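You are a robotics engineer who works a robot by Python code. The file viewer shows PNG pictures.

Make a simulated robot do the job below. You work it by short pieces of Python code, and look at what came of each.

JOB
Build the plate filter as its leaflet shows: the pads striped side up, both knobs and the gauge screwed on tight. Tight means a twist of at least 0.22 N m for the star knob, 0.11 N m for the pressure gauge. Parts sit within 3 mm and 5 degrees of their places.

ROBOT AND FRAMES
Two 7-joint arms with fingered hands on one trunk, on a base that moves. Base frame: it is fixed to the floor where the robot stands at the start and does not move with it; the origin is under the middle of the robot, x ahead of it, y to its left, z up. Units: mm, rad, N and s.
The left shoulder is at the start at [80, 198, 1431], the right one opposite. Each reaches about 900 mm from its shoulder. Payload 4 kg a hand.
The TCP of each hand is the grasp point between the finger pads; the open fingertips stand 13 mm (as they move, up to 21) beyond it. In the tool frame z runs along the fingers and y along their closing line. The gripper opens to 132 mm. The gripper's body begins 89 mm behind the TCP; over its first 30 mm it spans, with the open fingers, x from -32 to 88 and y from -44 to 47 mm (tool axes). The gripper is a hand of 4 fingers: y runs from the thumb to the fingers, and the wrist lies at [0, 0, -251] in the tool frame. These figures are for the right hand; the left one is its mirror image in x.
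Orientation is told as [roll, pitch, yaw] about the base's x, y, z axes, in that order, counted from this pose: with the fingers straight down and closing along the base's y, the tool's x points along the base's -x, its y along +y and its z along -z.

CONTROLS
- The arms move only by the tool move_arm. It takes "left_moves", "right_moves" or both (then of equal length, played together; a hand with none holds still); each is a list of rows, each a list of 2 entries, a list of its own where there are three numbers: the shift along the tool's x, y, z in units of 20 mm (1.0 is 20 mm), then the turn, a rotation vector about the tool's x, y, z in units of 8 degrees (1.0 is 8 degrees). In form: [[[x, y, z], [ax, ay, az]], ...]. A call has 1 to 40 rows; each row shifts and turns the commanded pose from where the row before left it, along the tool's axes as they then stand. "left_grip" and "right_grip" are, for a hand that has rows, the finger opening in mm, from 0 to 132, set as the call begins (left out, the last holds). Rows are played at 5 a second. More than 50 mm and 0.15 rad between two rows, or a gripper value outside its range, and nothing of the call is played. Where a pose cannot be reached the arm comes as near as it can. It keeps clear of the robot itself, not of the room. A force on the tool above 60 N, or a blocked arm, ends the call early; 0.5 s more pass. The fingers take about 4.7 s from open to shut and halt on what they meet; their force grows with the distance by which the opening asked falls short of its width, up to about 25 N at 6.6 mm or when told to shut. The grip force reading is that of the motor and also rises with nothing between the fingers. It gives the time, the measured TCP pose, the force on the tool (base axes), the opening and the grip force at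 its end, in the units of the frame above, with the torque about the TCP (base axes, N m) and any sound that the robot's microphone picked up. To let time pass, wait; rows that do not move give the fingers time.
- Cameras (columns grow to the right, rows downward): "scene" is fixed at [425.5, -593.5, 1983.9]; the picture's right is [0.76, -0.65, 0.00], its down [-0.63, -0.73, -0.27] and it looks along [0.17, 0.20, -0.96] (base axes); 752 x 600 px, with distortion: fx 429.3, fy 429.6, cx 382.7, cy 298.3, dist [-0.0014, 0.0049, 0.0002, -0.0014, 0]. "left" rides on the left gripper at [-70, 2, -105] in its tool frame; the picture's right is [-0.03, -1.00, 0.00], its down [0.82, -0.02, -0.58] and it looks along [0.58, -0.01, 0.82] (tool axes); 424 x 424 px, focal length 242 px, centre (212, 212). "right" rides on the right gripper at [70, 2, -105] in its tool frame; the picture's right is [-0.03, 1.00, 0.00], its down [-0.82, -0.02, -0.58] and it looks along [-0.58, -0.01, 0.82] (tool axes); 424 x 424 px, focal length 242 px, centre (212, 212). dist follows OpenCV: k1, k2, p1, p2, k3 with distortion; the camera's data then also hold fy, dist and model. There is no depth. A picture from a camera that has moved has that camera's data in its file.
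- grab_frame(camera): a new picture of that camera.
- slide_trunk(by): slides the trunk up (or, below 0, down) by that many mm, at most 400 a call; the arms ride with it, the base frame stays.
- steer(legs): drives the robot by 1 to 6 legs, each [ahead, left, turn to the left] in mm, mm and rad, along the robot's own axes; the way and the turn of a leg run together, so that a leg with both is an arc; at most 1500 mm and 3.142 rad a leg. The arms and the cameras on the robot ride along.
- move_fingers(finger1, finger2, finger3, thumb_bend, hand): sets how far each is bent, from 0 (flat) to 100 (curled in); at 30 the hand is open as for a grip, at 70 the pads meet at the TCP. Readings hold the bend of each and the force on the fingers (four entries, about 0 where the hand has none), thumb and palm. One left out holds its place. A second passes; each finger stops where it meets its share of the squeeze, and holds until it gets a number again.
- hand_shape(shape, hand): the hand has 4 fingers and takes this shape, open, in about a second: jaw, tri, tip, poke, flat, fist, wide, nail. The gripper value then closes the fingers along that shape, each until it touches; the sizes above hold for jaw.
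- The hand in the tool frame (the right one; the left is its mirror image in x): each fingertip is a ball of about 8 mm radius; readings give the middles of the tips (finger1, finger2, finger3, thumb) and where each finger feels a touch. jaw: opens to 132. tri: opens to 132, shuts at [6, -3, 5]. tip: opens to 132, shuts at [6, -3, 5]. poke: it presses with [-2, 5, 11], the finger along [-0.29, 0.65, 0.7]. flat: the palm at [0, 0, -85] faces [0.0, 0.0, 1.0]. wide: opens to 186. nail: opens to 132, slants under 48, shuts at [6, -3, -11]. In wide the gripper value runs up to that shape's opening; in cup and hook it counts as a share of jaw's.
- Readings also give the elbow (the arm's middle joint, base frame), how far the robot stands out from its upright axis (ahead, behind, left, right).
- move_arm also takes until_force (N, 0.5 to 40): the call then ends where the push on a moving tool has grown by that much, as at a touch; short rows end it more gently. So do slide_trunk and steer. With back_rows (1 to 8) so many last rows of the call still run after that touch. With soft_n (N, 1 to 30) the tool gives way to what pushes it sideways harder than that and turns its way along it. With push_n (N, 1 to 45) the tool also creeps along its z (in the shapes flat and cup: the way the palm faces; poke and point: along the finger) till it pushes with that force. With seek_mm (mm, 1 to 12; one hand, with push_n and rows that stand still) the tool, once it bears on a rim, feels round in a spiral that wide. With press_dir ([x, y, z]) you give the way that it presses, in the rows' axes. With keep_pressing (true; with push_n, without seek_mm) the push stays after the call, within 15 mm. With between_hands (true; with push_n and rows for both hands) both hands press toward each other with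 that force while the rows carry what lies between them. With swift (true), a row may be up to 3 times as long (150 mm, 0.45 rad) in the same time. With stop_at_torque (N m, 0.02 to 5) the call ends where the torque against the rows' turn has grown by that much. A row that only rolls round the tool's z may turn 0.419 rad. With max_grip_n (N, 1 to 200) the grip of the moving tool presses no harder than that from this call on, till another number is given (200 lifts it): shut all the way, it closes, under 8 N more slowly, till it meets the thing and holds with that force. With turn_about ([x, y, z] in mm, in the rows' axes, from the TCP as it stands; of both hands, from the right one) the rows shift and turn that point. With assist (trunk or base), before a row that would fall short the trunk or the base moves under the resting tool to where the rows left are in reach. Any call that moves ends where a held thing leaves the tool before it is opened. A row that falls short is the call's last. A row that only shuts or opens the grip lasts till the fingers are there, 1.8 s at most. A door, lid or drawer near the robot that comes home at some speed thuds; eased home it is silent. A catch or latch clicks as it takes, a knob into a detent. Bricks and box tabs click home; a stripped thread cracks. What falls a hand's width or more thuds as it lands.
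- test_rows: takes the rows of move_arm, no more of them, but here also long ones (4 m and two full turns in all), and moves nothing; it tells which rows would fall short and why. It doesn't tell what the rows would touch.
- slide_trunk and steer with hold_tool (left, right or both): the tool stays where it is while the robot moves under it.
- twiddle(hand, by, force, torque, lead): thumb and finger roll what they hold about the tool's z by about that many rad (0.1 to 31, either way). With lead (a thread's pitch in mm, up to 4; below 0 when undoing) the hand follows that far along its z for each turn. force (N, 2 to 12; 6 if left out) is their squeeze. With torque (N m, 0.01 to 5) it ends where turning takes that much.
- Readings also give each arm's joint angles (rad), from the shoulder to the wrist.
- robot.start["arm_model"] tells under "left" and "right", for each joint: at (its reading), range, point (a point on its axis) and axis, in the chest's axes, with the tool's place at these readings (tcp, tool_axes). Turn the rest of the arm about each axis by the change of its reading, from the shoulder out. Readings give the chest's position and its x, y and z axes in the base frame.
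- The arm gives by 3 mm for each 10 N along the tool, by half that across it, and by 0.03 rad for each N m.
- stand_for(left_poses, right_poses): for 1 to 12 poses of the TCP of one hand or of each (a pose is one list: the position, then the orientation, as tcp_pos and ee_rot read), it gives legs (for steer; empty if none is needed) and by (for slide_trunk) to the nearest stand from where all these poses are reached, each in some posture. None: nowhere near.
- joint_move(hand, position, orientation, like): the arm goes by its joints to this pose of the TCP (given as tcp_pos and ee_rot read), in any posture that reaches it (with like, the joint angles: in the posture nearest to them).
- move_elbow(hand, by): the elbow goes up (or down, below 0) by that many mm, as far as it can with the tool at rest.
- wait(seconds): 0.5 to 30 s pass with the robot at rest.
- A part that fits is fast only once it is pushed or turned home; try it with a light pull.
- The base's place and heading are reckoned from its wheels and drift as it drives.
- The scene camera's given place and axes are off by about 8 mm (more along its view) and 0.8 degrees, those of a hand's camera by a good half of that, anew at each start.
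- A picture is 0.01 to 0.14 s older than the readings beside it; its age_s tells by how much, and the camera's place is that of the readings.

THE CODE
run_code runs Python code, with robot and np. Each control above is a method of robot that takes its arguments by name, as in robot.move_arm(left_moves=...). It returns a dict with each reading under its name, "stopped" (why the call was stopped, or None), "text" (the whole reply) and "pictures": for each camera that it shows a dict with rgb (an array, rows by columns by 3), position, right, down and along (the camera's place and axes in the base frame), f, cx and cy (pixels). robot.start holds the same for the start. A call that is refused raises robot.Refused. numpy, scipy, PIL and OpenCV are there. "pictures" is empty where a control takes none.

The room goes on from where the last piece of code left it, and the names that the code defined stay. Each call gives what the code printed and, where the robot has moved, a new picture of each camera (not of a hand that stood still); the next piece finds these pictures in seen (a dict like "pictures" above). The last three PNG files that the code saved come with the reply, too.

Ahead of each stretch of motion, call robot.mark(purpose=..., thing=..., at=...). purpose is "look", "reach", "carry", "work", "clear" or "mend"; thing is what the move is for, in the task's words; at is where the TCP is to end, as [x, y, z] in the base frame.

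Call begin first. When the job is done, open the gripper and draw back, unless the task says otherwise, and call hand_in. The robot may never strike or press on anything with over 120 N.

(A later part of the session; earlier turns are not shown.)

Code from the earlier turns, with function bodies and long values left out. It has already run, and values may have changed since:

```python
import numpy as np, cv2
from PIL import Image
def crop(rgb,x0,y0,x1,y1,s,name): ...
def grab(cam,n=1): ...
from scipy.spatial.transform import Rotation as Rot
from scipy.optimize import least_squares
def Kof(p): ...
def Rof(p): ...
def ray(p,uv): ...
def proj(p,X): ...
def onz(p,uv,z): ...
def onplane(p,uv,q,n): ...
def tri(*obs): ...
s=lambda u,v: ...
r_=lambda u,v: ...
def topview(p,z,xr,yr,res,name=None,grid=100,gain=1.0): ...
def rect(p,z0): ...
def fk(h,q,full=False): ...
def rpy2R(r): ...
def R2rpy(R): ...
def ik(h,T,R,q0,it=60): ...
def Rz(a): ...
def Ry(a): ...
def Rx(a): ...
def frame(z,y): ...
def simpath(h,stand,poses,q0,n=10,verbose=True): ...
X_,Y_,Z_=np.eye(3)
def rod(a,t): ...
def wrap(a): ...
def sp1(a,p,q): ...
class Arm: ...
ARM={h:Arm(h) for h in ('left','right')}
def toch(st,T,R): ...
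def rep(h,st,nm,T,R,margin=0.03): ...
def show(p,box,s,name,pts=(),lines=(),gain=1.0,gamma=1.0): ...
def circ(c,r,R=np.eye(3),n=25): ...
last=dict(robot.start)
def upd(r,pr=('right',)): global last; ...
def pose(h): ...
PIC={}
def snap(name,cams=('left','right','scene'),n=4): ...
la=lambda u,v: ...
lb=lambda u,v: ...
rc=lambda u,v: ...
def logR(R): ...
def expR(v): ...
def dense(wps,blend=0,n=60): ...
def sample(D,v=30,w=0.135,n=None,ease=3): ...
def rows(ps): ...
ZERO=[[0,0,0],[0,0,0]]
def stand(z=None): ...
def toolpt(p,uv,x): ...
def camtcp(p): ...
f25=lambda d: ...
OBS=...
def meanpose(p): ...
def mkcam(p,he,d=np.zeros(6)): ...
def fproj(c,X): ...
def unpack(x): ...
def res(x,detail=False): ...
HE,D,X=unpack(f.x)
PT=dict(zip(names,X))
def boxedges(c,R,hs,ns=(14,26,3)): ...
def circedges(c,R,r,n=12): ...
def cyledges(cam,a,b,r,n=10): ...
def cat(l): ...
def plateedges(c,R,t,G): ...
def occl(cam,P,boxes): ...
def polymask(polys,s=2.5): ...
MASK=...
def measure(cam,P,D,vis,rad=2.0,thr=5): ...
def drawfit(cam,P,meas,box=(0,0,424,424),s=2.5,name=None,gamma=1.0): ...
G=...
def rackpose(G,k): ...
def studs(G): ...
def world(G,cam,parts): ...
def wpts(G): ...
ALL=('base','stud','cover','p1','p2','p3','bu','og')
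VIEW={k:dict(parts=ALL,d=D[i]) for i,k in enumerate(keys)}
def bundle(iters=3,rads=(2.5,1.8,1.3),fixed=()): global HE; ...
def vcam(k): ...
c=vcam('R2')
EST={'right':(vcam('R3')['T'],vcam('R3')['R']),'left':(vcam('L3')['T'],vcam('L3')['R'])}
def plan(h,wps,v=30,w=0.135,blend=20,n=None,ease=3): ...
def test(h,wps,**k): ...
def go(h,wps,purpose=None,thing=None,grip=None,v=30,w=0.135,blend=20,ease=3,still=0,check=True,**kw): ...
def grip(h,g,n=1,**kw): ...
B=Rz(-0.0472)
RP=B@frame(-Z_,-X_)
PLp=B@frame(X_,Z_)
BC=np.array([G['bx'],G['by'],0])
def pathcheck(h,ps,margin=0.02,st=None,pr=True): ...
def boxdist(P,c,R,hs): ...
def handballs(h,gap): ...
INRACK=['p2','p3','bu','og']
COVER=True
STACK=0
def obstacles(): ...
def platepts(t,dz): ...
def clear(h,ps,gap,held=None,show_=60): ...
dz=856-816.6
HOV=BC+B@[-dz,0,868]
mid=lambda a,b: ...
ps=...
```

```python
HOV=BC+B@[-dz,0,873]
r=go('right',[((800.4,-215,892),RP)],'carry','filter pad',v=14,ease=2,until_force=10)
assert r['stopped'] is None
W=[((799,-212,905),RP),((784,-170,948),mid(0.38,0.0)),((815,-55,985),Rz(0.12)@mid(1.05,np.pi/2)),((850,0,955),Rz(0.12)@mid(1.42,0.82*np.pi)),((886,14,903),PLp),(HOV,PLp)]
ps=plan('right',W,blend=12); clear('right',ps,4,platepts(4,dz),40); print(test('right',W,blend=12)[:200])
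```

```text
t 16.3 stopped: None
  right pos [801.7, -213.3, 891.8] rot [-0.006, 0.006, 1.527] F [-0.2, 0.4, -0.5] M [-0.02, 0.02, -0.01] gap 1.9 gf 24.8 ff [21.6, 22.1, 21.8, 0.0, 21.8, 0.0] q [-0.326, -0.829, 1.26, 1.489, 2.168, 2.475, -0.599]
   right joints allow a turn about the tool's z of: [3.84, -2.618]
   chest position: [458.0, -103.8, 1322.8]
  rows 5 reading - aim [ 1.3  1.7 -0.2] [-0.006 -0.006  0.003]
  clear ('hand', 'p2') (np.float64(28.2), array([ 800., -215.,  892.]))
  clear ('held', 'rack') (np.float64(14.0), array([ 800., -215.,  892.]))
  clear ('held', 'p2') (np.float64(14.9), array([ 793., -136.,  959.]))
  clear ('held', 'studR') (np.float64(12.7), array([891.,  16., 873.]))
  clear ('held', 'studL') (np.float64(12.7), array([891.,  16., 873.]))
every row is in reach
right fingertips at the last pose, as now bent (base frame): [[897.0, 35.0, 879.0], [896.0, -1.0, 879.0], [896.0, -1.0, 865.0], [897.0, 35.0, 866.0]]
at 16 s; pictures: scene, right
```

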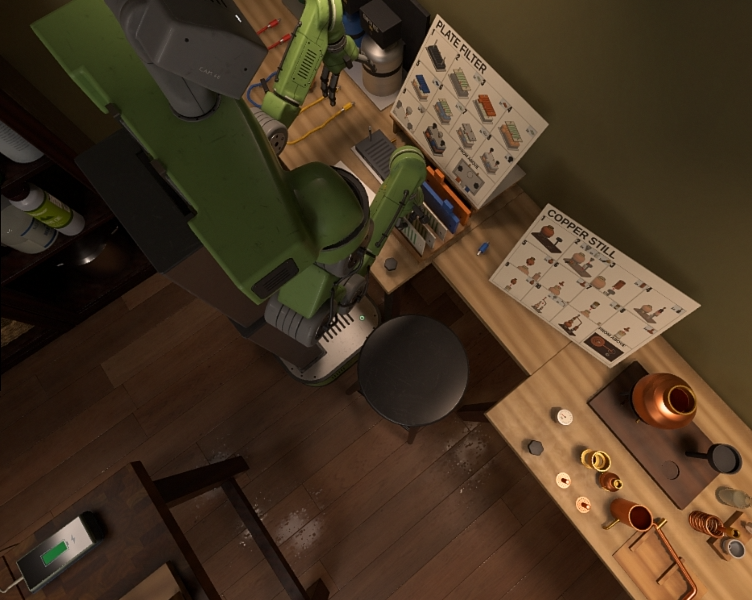

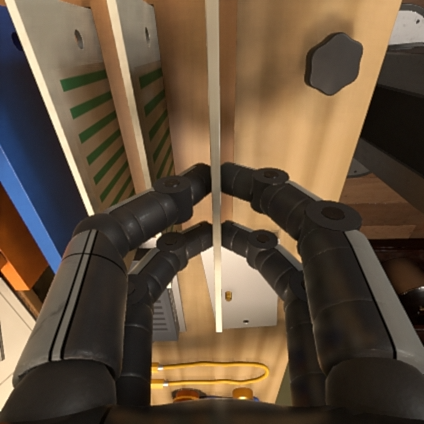

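```python
r=go('right',W,'carry','filter pad',blend=12)
snap('5')
show(PIC['L5'],(40,130,300,390),4,'a.png');show(PIC['R5'],(0,0,424,424),2.5,'b.png')
```

```text
t 23.2 stopped: None
  right pos [892.2, 16.7, 872.0] rot [1.574, -0.004, -1.617] F [1.3, 0.2, -0.1] M [0.0, 0.01, 0.0] gap 1.9 gf 25.2 ff [21.7, 22.1, 22.1, 0.0, 21.8, 0.0] q [-1.265, -0.202, 0.742, 0.607, 0.984, 1.595, -1.607]
   right joints allow a turn about the tool's z of: [4.712, -1.571]
   chest position: [456.9, -103.3, 1319.9]
  rows 32 reading - aim [ 0.982  0.983 -1.   ] [-0.004 -0.003  0.001]
at 23 s; pictures: scene, right, a.png, b.png
```

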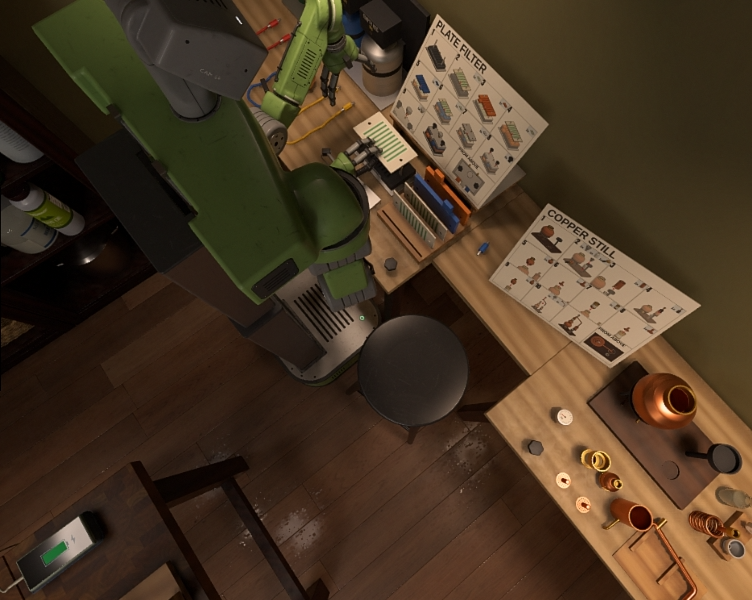

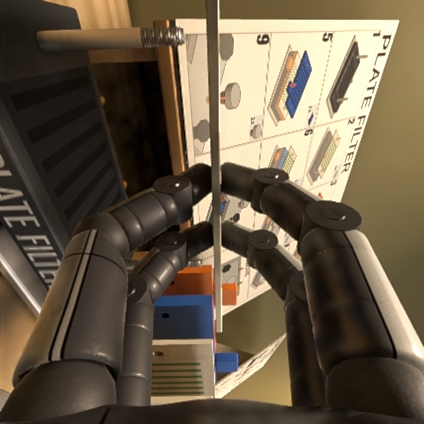

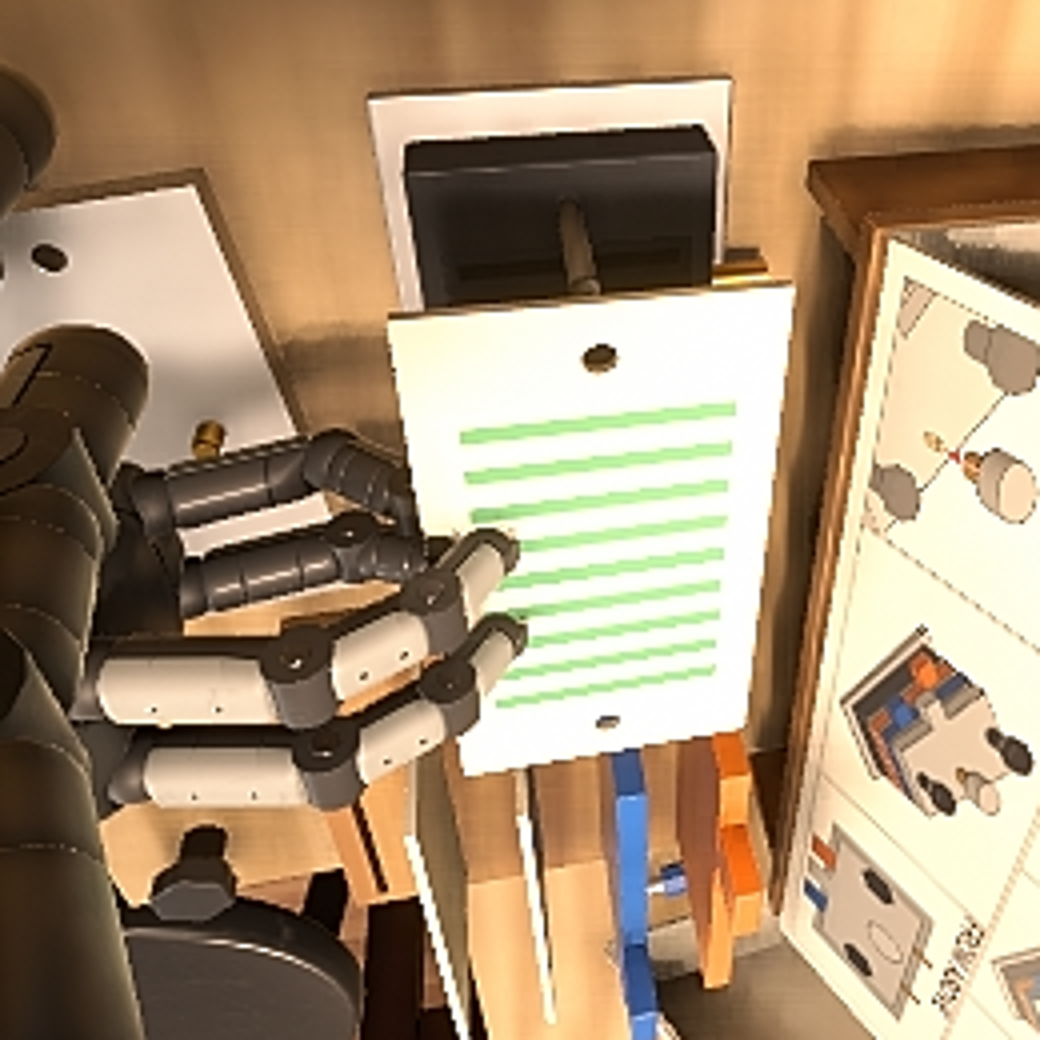

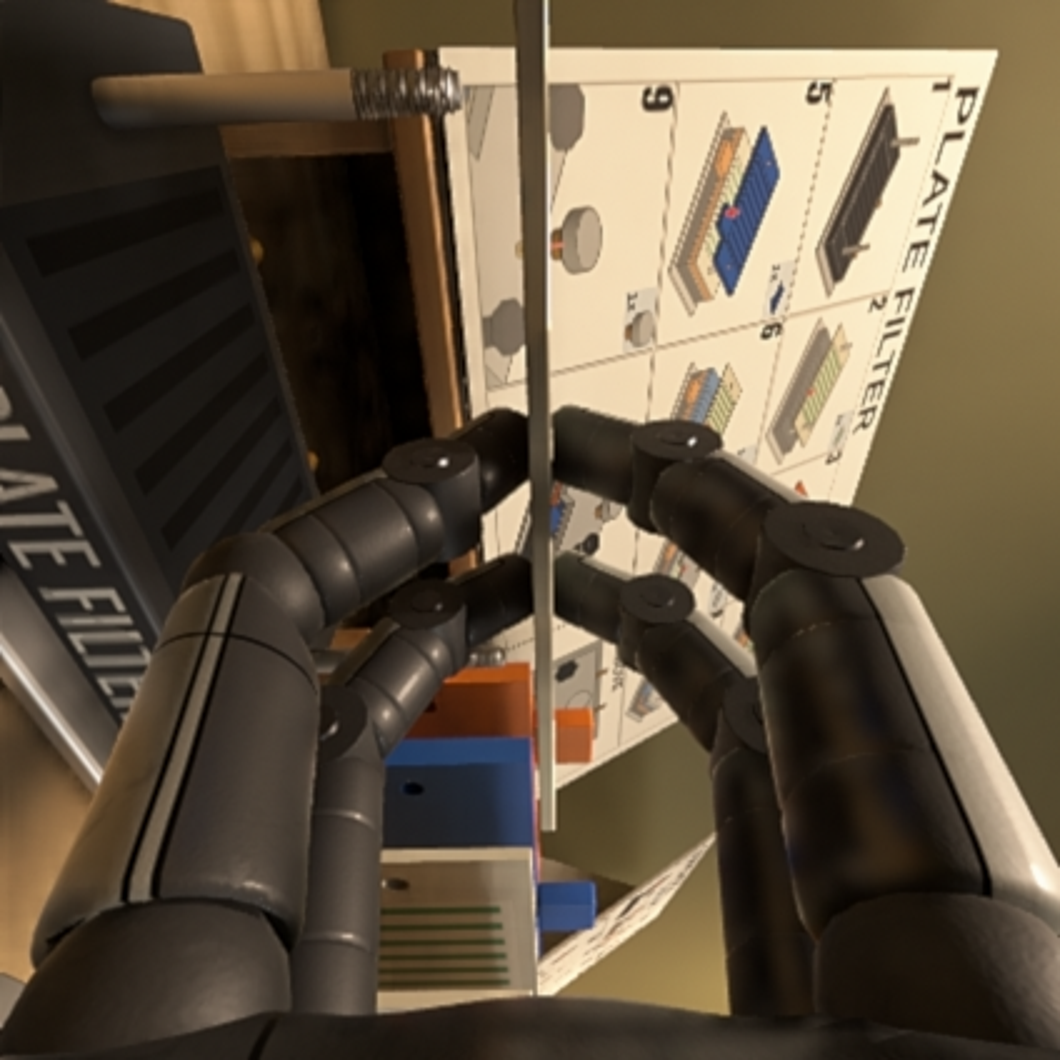

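```python
def handmask(cam,h,T,R,gap,grow=2.0):
    m=np.zeros((424,424),np.uint8); bl=handballs(h,gap)
    if cam['cam']==h: bl=bl[:48]
    f_=bl[:48].reshape(12,4,4); ex=np.concatenate([f_[:,0]+(f_[:,3]-f_[:,0])*u for u in np.linspace(0,1,12)]); bl=np.vstack([bl,ex])
    dirs=Rot.random(60,random_state=0).apply([0,0,1.])
    for b in bl:
        Pw=R@b[:3]+T+dirs*(b[3]+grow)
        if ((Pw-cam['position'])@cam['Rc'][:,2]).min()<3: continue
        cv2.fillConvexPoly(m,cv2.convexHull(np.int32(np.clip(fproj(cam,Pw),-2000,2000))),1)
    if cam['cam']==h: m[398:]=1
    return m>0
def setmask(k):
    p=PIC[k]; c=vcam(k); st=p['st']; m=np.zeros((424,424),bool)
    for h in ('left','right'):
        m|=handmask(c,h,np.array(st[h+'_tcp_pos']),rpy2R(st[h+'_ee_rot']),st[h+'_finger_gap'])
    if st[p['cam']+'_finger_gap']>125: m|=MASK[p['cam'][0].upper()+'open']
    p['mask']=m
def rob(e,s=0.35): return np.sign(e)*np.sqrt(np.log1p((e/s)**2))*s/0.6
def parts_now(): return ('base','stud')+(('cover',) if COVER else ())+tuple(INRACK)
def stackocc(): return [(np.array([G['bx'],G['by'],G['bz']+STACK/2+0.3]),Rz(G['ba']),(G['W']/2,G['L']/2,STACK/2))] if STACK else []
def track(name,c0,R0,t,cams='LR',rads=(4,2.5,1.5,1.2),tab=None,draw=True,sig=(4,0.04)):
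    ks=[a+name for a in cams]
    for k in ks: setmask(k)
    parts=parts_now(); x=np.zeros(6*len(ks)+6); hs=(G['W']/2,G['L']/2,t/2)
    def geo(x,i):
        k=ks[i]; c=mkcam(PIC[k],HE[PIC[k]['cam']],x[6+6*i:12+6*i]); P,Dd,bx=world(G,c,parts); pc=c0+x[:3]; pR=expR(x[3:6])@R0
        P2,D2=plateedges(pc,pR,t,G); bx=bx+[(pc,pR,hs)]+stackocc()
        if tab is not None: bx.append((pc+pR@[-65,tab,0],pR,(16,17,t/2+0.5)))
        return c,np.vstack([P,P2]),np.vstack([Dd,D2]),bx,len(P)
    for rad in rads:
        ME=[]
        for i in range(len(ks)):
            c,P,Dd,bx,n0=geo(x,i); ME.append(measure(c,P,Dd,~occl(c,P,bx),rad))
        def rs(x):
            out=[x[:3]/sig[0],x[3:6]/sig[1],(x[6:].reshape(-1,6)/[.9,.9,.9,.0015,.0015,.0015]).ravel()]
            for i in range(len(ks)):
                c,P,_,_,_=geo(x,i); idx,m,n=ME[i]; out.append(rob(((fproj(c,P[idx])-m)*n).sum(1),max(0.35,rad/4)))
            return np.concatenate(out)
        x=least_squares(rs,x,x_scale='jac',max_nfev=15).x
    for i,k in enumerate(ks):
        c,P,_,_,n0=geo(x,i); idx,m,n=ME[i]; e=((fproj(c,P[idx])-m)*n).sum(1); PIC[k]['fit']=c
        print(' ',k,'d',x[6+6*i:12+6*i],'world',(idx<n0).sum(),np.median(np.abs(e[idx<n0])).round(2),'plate',(idx>=n0).sum(),np.median(np.abs(e[idx>=n0])).round(2),'tcp',c['T'].round(1))
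        if draw: drawfit(c,P,ME[i],*(((40,130,300,390),4) if k[0]=='L' else ((0,0,424,424),2.5)),name='ab'[i]+'.png')
    pc=c0+x[:3]; pR=expR(x[3:6])@R0; Bb=Rz(G['ba'])
    print('  plate centre off',(Bb.T@(pc-[G['bx'],G['by'],0])).round(2),'rot',logR(Bb.T@pR).round(4))
    for a,sy in zip(studs(G),(1,-1)): print('   hole bottom - stud top',(Bb.T@(pc+pR@[0,sy*G['hy'],-t/2]-a-[0,0,G['sh']])).round(2))
    return pc,pR
pc,pR=track('5',BC+[0,0,872],B,4)
a,b=studs(G); c=PIC['R5']['fit']
im1=show(c,(140,10,230,60),10,None,lines=[circ(a+[0,0,G['sh']],4)]); im2=show(c,(160,240,250,290),10,None,lines=[circ(b+[0,0,G['sh']],4)])
Image.fromarray(np.vstack([im1,im2])).save('c.png')
```

```text
L5 d [ 0.478 -0.334  0.29  -0.     0.     0.001] world 427 0.2 plate 101 0.2 tcp [932.4 175.8 975.7]
  R5 d [ 0.689  0.135  0.494  0.002 -0.    -0.   ] world 235 0.35 plate 43 0.26 tcp [891.8  17.  873. ]
  plate centre off [ -0.97   1.41 872.74] rot [ 0.002  0.002 -0.01 ]
   hole bottom - stud top [-0.18  1.41 13.05]
   hole bottom - stud top [-1.75  1.42 12.72]
at 23 s; pictures: a.png, b.png, c.png
```

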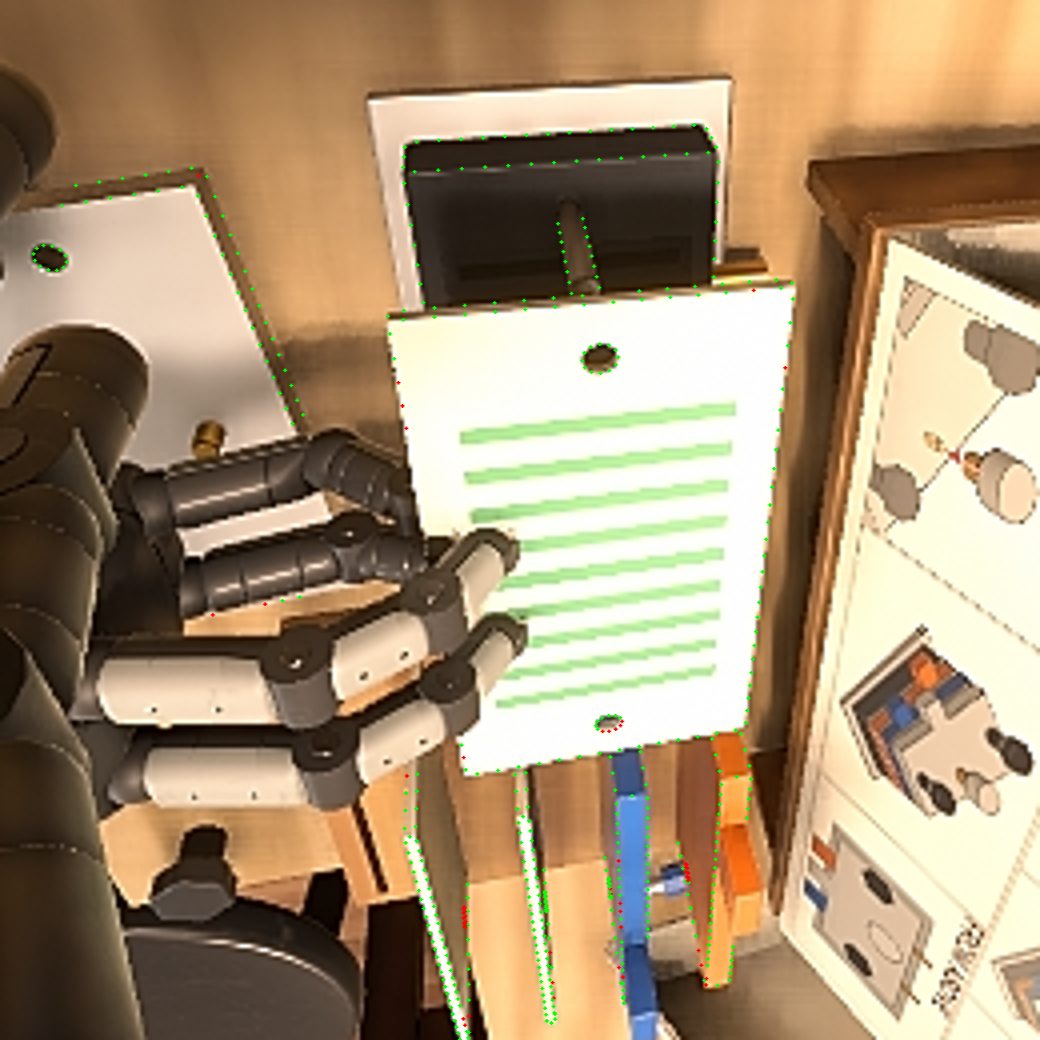

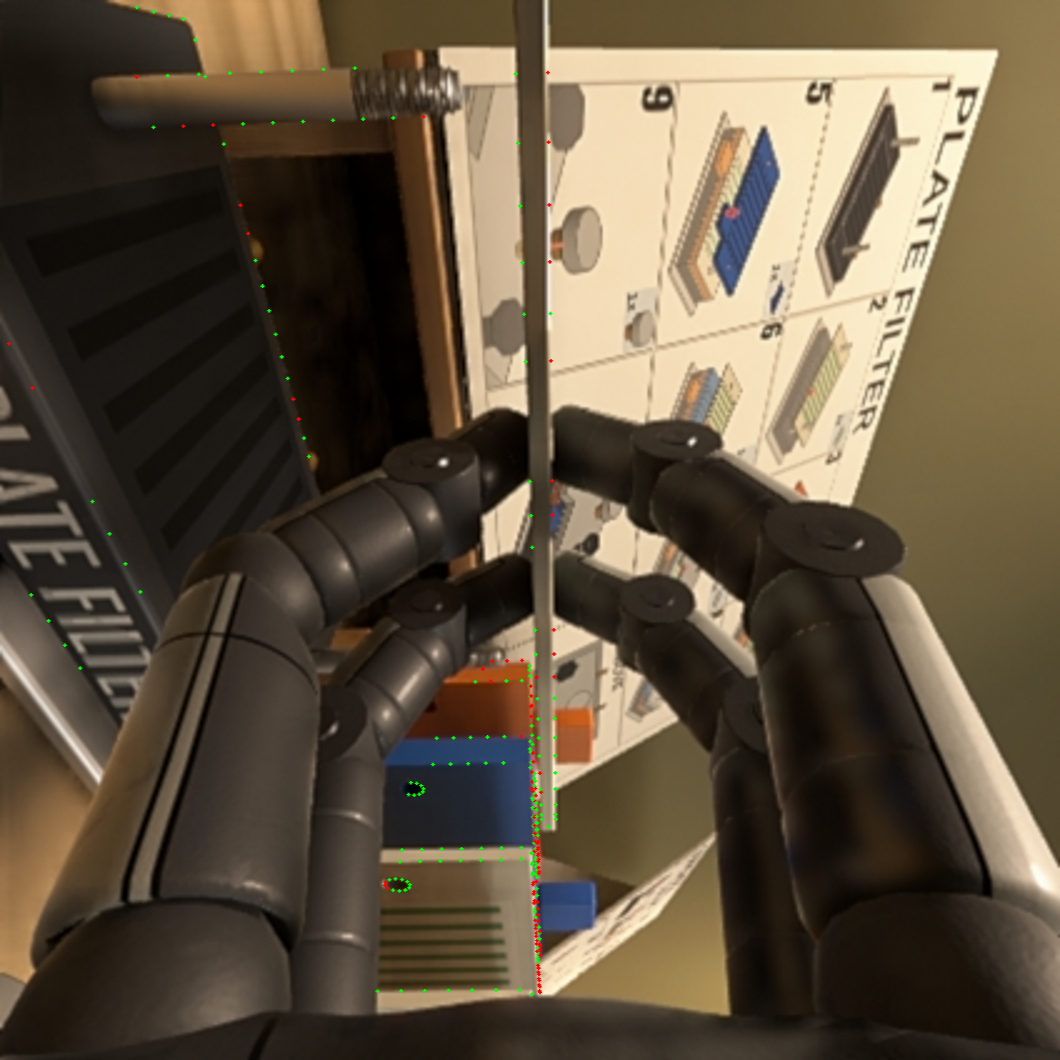

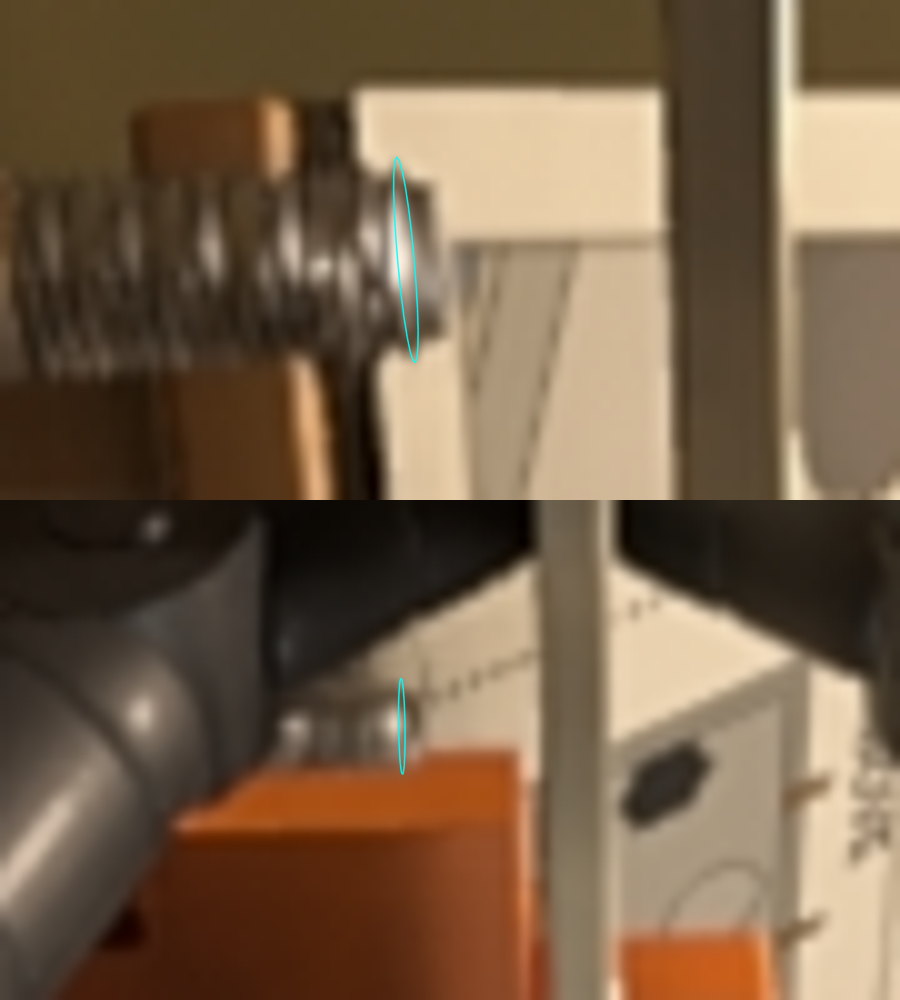

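```python
OBS['R5']=dict(sLt=np.array([140+43.8,10+26.1]),sRt=np.array([160+42.2,240+22.6]))
VIEW['R5']=dict(parts=parts_now(),d=np.array([.7,.1,.5,.002,0,0]),occ=[(pc,pR,(50,95,2.5))])
bundle(2)
pc,pR=track('5',pc,pR,4,rads=(2,1.5,1.2),draw=False)
c=PIC['R5']['fit']; print('pad in tool',c['R'].T@(pc-c['T']),logR((c['R']@PLp.T@B).T@pR))
setmask('R4');setmask('L4')
def locate(k,parts=None,occ=(),rads=(3,1.8,1.3),draw=None):
    setmask(k); parts=parts or parts_now(); x=np.zeros(6); he=HE[PIC[k]['cam']]
    for rad in rads:
        c=mkcam(PIC[k],he,x); P,Dd,bx=world(G,c,parts); me=measure(c,P,Dd,~occl(c,P,bx+list(occ)+stackocc()),rad); idx,m,n=me
        x=least_squares(lambda x:np.r_[x/[.9,.9,.9,.0015,.0015,.0015],rob(((fproj(mkcam(PIC[k],he,x),P[idx])-m)*n).sum(1),max(.35,rad/4))],x,x_scale='jac').x
    c=mkcam(PIC[k],he,x); PIC[k]['fit']=c; e=((fproj(c,P[idx])-m)*n).sum(1); print(' ',k,'d',x,len(e),np.median(np.abs(e)).round(2) if len(e) else None,'tcp',c['T'].round(1),R2rpy(c['R']))
    if draw: drawfit(c,P,me,name=draw)
    return c
c=locate('R4',ALL); print('at pick',c['R'].T@(rackpose(G,'p1')[0]-c['T']),logR(c['R']@RP.T))
```

```text
right [ 0.5  1.7  0.4 -0.3  0.9 -0.6 -1.2  1.8]
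left [ 3.1  0.6  0.8 -1.2 -0.8 -1.3 -2.1  0.1]
L3 758 0.18 [ 0.181  0.292  0.25   0.    -0.     0.   ] [-0.3 -0.2 -0.  -0.8 -0.2  0.1  0.1  0.5  0.3 -0.1]
L2 779 0.19 [-0.489 -0.279  0.882 -0.    -0.    -0.   ] [-0.3  0.  -0.1 -0.6  0.2  0.4  0.3  0.9  0.1  0.2]
R2 506 0.11 [ 0.241 -0.433  0.112  0.     0.    -0.   ] [0.1 0.4]
R3 336 0.18 [ 0.195  0.095 -0.105 -0.     0.    -0.   ] [ 0.3 -0.1]
L1 510 0.18 [-0.064 -0.172 -0.94   0.    -0.     0.   ] [-0.1 -0.3  0.   0.7  0.3  0. ]
R1 327 0.12 [-0.315  0.394 -0.079 -0.    -0.     0.   ] []
R5 236 0.29 [ 0.251  0.108 -0.114  0.    -0.    -0.   ] [-0.1  0.1 -0.5 -0. ]
{'left': array([ 5.724, -5.883,  8.01 ,  0.002, -0.003, -0.001]), 'right': array([ 3.874, -2.197,  0.063, -0.001,  0.003,  0.009])}
{'W': 99.26, 'L': 189.57, 'hy': 78.08, 'hr': 4.54, 'tp': 4.05, 'tq': 12.26, 'tc': 13.99, 'bx': 930.57, 'by': 13.75, 'bz': 789.76, 'ba': -0.0474, 'bt': 22.87, 'sh': 68.88, 'sr': 4.01, 'cx': 775.88, 'cy': 9.42, 'cz': 774.05, 'ca': 0.0511, 'nx': 21.45, 'nh': 9.59, 'p1x': 800.27, 'p1y': -215.07, 'p1z': 816.56, 'p1a': -0.0477, 'p1l': 0.0019, 'p2x': 842.52, 'p2y': -216.98, 'p2z': 816.33, 'p2a': -0.0474, 'p2l': -0.0051, 'p3x': 884.28, 'p3y': -218.95, 'p3z': 816.54, 'p3a': -0.0487, 'p3l': -0.0026, 'bux': 926.4, 'buy': -220.89, 'buz': 815.79, 'bua': -0.0469, 'bul': 0.0013, 'ogx': 968.31, 'ogy': -222.91, 'ogz': 816.22, 'oga': -0.0484, 'ogl': -0.0035}
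  L5 d [ 0.484 -0.306  0.175 -0.     0.     0.001] world 426 0.2 plate 101 0.2 tcp [932.4 175.9 975.6]
  R5 d [0.21  0.064 0.042 0.001 0.    0.   ] world 233 0.3 plate 42 0.2 tcp [891.4  16.9 872.5]
  plate centre off [ -1.03   1.43 872.47] rot [ 0.002 -0.001 -0.01 ]
   hole bottom - stud top [-0.25  1.43 12.  ]
   hole bottom - stud top [-1.8   1.43 11.67]
pad in tool [ 0.118 -0.174 38.294] [ 0.004  0.003 -0.01 ]
  R4 d [-0.213 -0.575 -0.457  0.001  0.001 -0.   ] 214 0.26 tcp [ 800.  -215.2  854.6] [-0.002  0.004  1.527]
at pick [-0.315 -0.217 38.01 ] [-0.004 -0.002  0.003]
at 23 s; pictures: none, as the robot has not moved
```

```python
B=Rz(G['ba']); BC=np.array([G['bx'],G['by'],0]); ZS=G['bz']+G['sh']
def aimfor(h,pc,pR,tc,tR):
    T,R=EST[h]; dR=tR@pR.T; return (np.array(tc)+dR@(T-pc),dR@R)
EST['right']=(PIC['R5']['fit']['T'],PIC['R5']['fit']['R'])
r=go('right',[aimfor('right',pc,pR,BC+[0,0,ZS+2+2],B)],'carry','filter pad',v=5,ease=2,until_force=3)
snap('6',('left','right'))
pc,pR=track('6',BC+[0,0,ZS+4],B,4,draw=False)
c=PIC['L6']['fit']; a,b=studs(G)
def holeview(c,name='a.png',gamma=1.0):
    ims=[]
    for s_ in studs(G):
        u=fproj(c,s_+[0,0,G['sh']])[0].astype(int); ims.append(show(c,(u[0]-15,u[1]-15,u[0]+15,u[1]+20),16,None,lines=[circ(s_+[0,0,G['sh']],3.2)],gamma=gamma))
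    Image.fromarray(np.hstack(ims)).save(name)
holeview(c)
```

```text
t 24.4 stopped: None
  right pos [894.6, 16.4, 862.5] rot [1.571, -0.004, -1.611] F [-0.6, -0.8, 0.1] M [0.04, 0.01, -0.02] gap 1.9 gf 25.0 ff [22.0, 22.0, 22.2, 0.0, 22.1, 0.0] q [-1.258, -0.182, 0.709, 0.588, 0.977, 1.581, -1.569]
   right joints allow a turn about the tool's z of: [4.712, -1.571]
   chest position: [457.0, -103.2, 1319.9]
  rows 4 reading - aim [ 2.298  1.339 -0.212] [ 0.     0.002 -0.003]
  L6 d [ 0.469 -0.4    0.219 -0.     0.     0.001] world 435 0.19 plate 99 0.2 tcp [932.4 175.9 975.6]
  R6 d [ 0.17   0.217 -0.445  0.001 -0.     0.   ] world 158 0.2 plate 40 0.2 tcp [893.3  15.9 862.3]
  plate centre off [  0.53   0.58 862.39] rot [ 0.001 -0.005 -0.001]
   hole bottom - stud top [0.58 0.58 1.81]
   hole bottom - stud top [0.51 0.58 1.7 ]
at 24 s; pictures: scene, right, a.png
```

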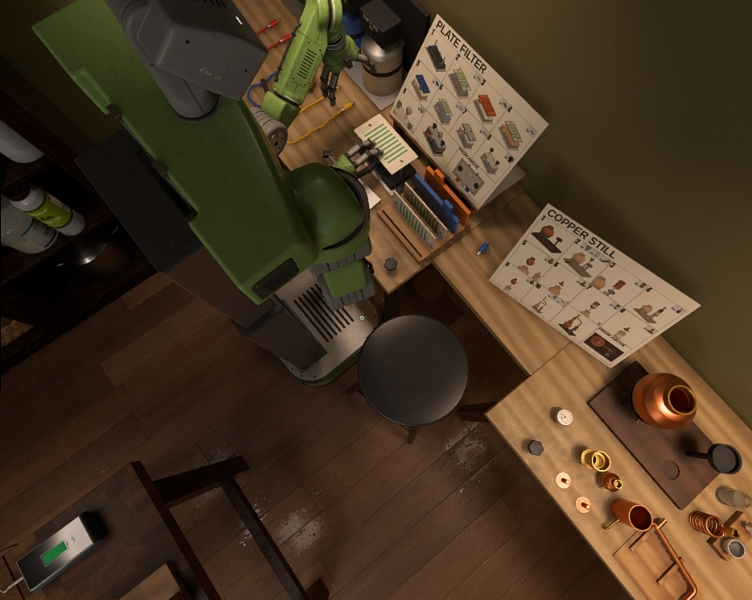

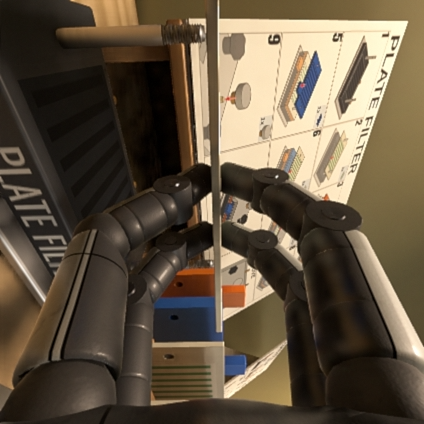

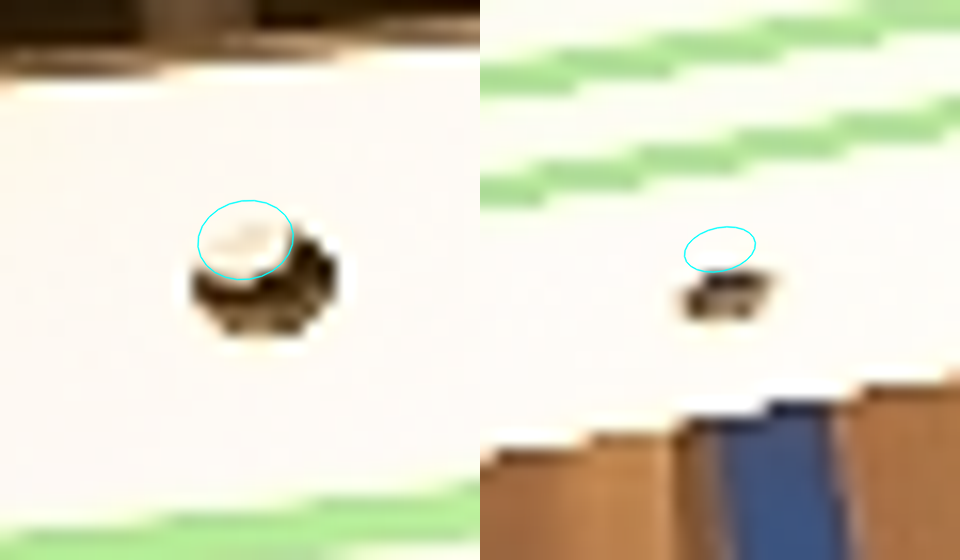

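```python
EST['right']=(PIC['R6']['fit']['T'],PIC['R6']['fit']['R'])
r=go('right',[aimfor('right',pc,pR,BC+[0,0,ZS+3],pR),aimfor('right',pc,pR,BC+[0,0,836],pR)],'carry','filter pad',v=3,ease=4,blend=0,until_force=3)
snap('7',('left','right'))
pc,pR=track('7',BC+[0,0,pose('right')[0][2]],B,4)
```

```text
t 27.2 stopped: None
  right pos [893.1, 15.9, 837.7] rot [1.571, -0.004, -1.609] F [0.1, 0.2, -1.1] M [0.01, -0.01, 0.0] gap 1.9 gf 25.2 ff [22.1, 22.2, 22.1, 0.1, 22.4, 0.0] q [-1.26, -0.087, 0.604, 0.511, 0.949, 1.599, -1.487]
   right joints allow a turn about the tool's z of: [4.538, -1.571]
   chest position: [457.0, -103.1, 1319.9]
  rows 13 reading - aim [0.357 0.511 1.775] [-0.001  0.002  0.003]
  L7 d [ 0.475 -0.401  0.283  0.     0.     0.001] world 496 0.2 plate 100 0.2 tcp [932.5 176.  975.6]
  R7 d [ 0.574  0.126 -0.175  0.     0.001  0.001] world 179 0.2 plate 41 0.29 tcp [892.4  15.1 837.2]
  plate centre off [ -0.35   0.3  837.46] rot [ 0.001 -0.007 -0.001]
   hole bottom - stud top [ -0.3   0.3 -23.1]
   hole bottom - stud top [ -0.37   0.3  -23.26]
at 27 s; pictures: scene, right, a.png, b.png
```

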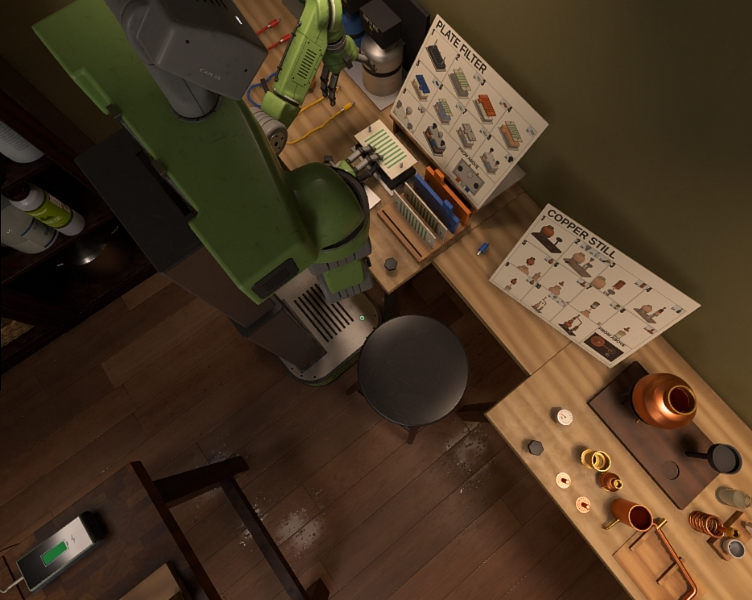

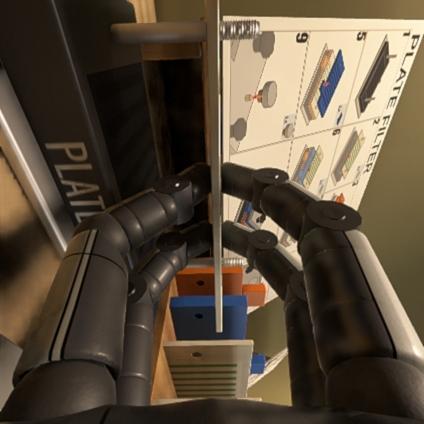

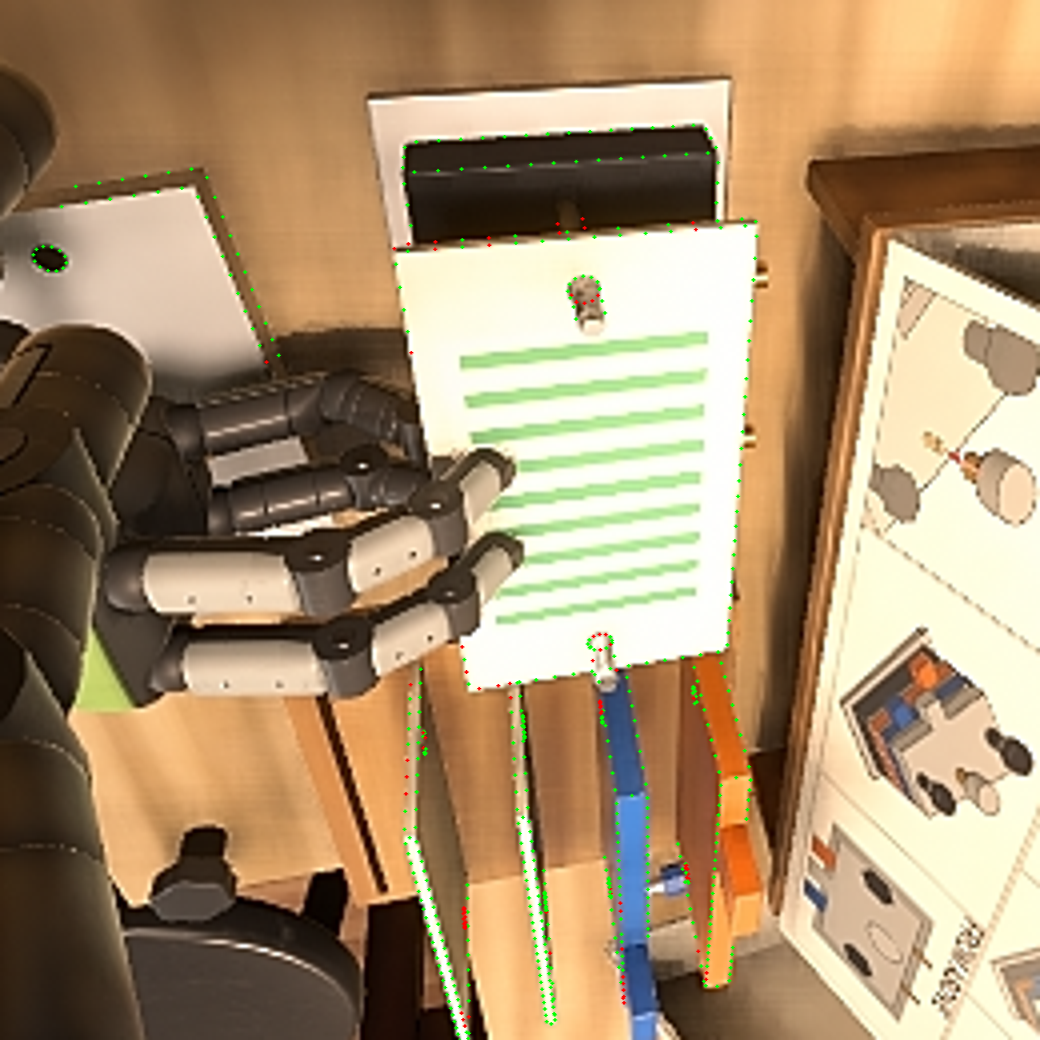

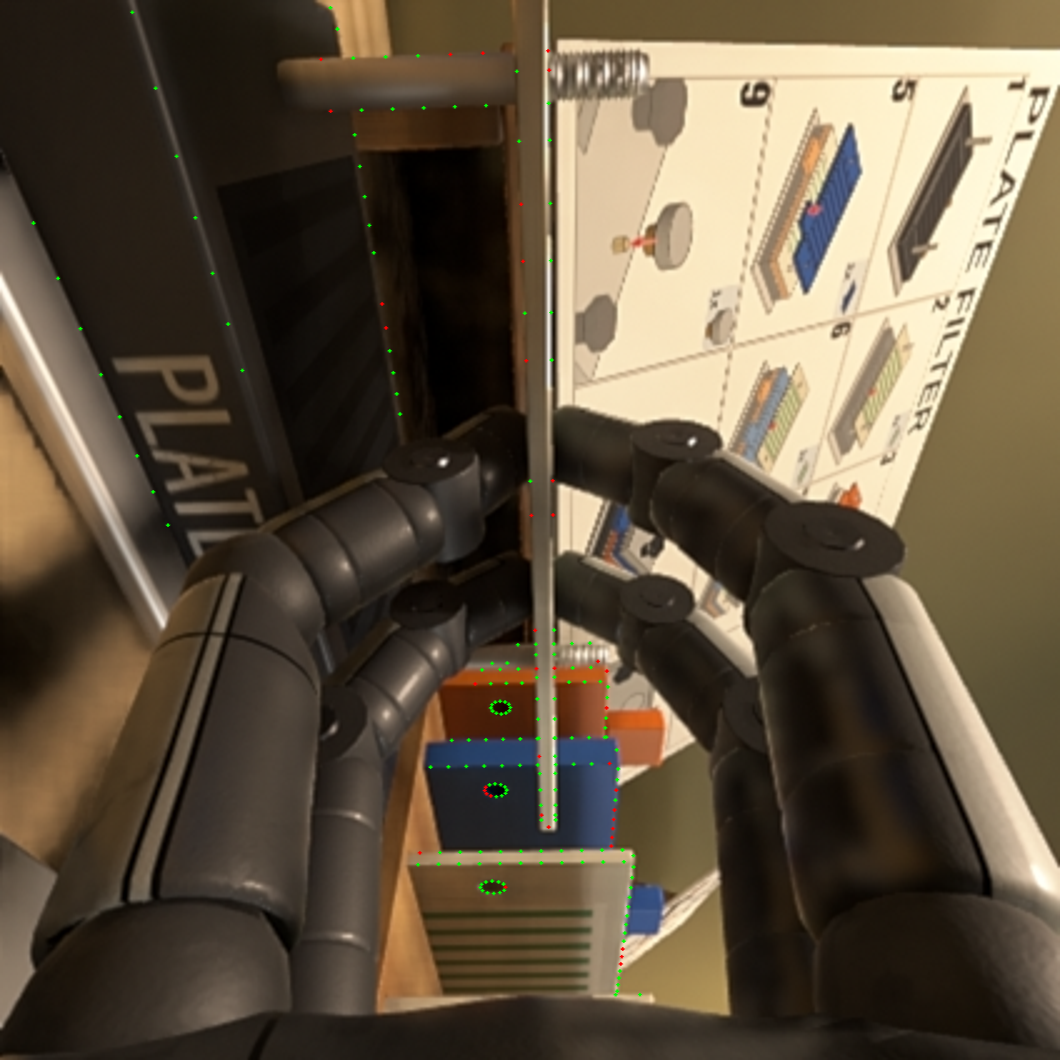

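```python
EST['right']=(PIC['R7']['fit']['T'],PIC['R7']['fit']['R'])
def tippose(x,z,pitch,PL,gap):
    R=B@Ry(pitch)@B.T@PL; sg=-np.sign(PL[2,1]); return (BC+B@[x,0,z]-R@[0,sg*(gap/2+8),5],R)
top=G['bz']+STACK
W=[tippose(-38,top+21,0.14,PLp,20),tippose(-47,top+12,0.28,PLp,20),tippose(-57,top+8,0.33,PLp,20),tippose(-70,top+10,0.42,PLp,20)]
ps=plan('right',W,v=6,w=0.06,blend=5); clear('right',ps,20,None,20); print(len(ps),test('right',W,v=6,w=0.06,blend=5)[:100],[w[0].round() for w in W])
```

```text
clear ('hand', 'base') (np.float64(1.6), array([884.,  16., 821.]))
  clear ('hand', 'cover') (np.float64(6.5), array([879.,  16., 819.]))
  clear ('hand', 'nip') (np.float64(3.1), array([867.,  17., 818.]))
12 every row is in reach
right fingertips at the last pose, as now bent (base frame): [[871.0, 34.0, 82 [array([890.,  16., 829.]), array([884.,  16., 820.]), array([875.,  16., 816.]), array([863.,  17., 818.])]
at 27 s; pictures: scene
```

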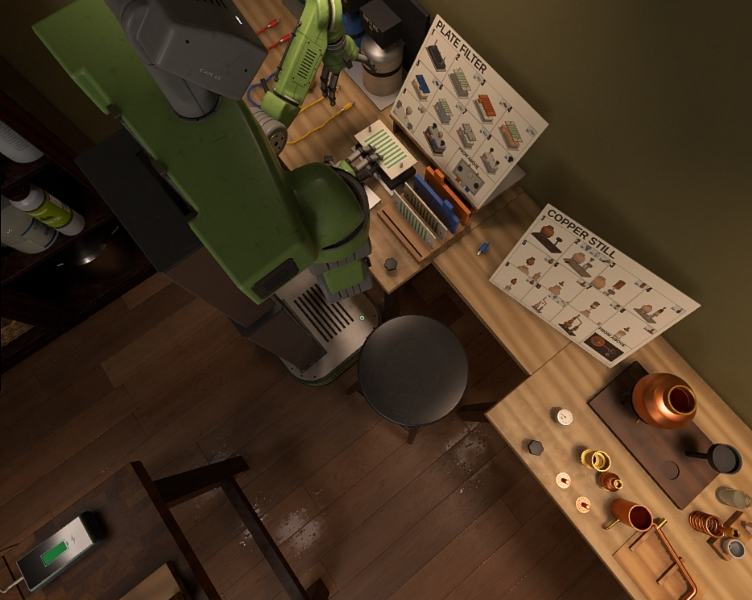

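```python
W=[tippose(-38,top+23,0.15,PLp,20),tippose(-47,top+14,0.30,PLp,20),tippose(-57,top+10,0.37,PLp,20),tippose(-70,top+13,0.46,PLp,20)]
clear('right',plan('right',W,v=6,w=0.06,blend=5),20,None,20)
robot.mark(purpose='carry',thing='filter pad',at=[round(float(a),1) for a in W[-1][0]])
r=grip('right',20,1)
r=go('right',W,v=6,w=0.06,blend=5,until_force=4)
snap('8')
show(PIC['L8'],(40,130,300,390),4,'a.png')
```

```text
clear ('hand', 'base') (np.float64(3.4), array([883.,  16., 822.]))
  clear ('hand', 'cover') (np.float64(10.1), array([880.,  16., 820.]))
  clear ('hand', 'nip') (np.float64(7.1), array([870.,  17., 820.]))
t 28.4 stopped: None
  right pos [893.1, 15.9, 838.0] rot [1.571, -0.004, -1.609] F [0.3, -0.4, 0.3] M [0.0, 0.0, -0.03] gap 19.9 gf 0.0 ff [0.2, 0.0, 0.0, 0.0, 0.0, 0.0] q [-1.26, -0.087, 0.604, 0.513, 0.949, 1.599, -1.489]
   right joints allow a turn about the tool's z of: [4.538, -1.571]
   chest position: [456.9, -103.2, 1319.9]
  tips [[17.2, 17.0, 4.9], [-18.3, 17.7, 5.1], [-18.0, -17.2, 4.7], [17.9, -18.0, 4.9]]
t 31.1 stopped: None
  right pos [863.7, 15.4, 820.0] rot [1.116, 0.004, -1.613] F [-0.4, -0.1, 0.6] M [-0.01, -0.02, -0.03] gap 20.2 gf 0.0 ff [0.0, 0.0, 0.0, 0.0, 0.0, 0.0] q [-1.269, -0.4, 0.983, 0.721, 1.548, 1.45, -1.848]
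   right joints allow a turn about the tool's z of: [5.061, -1.396]
   chest position: [456.9, -103.4, 1319.9]
  rows 12 reading - aim [-0.46  -1.505 -1.11 ] [ 0.004 -0.005  0.005]
at 31 s; pictures: scene, right, a.png
```

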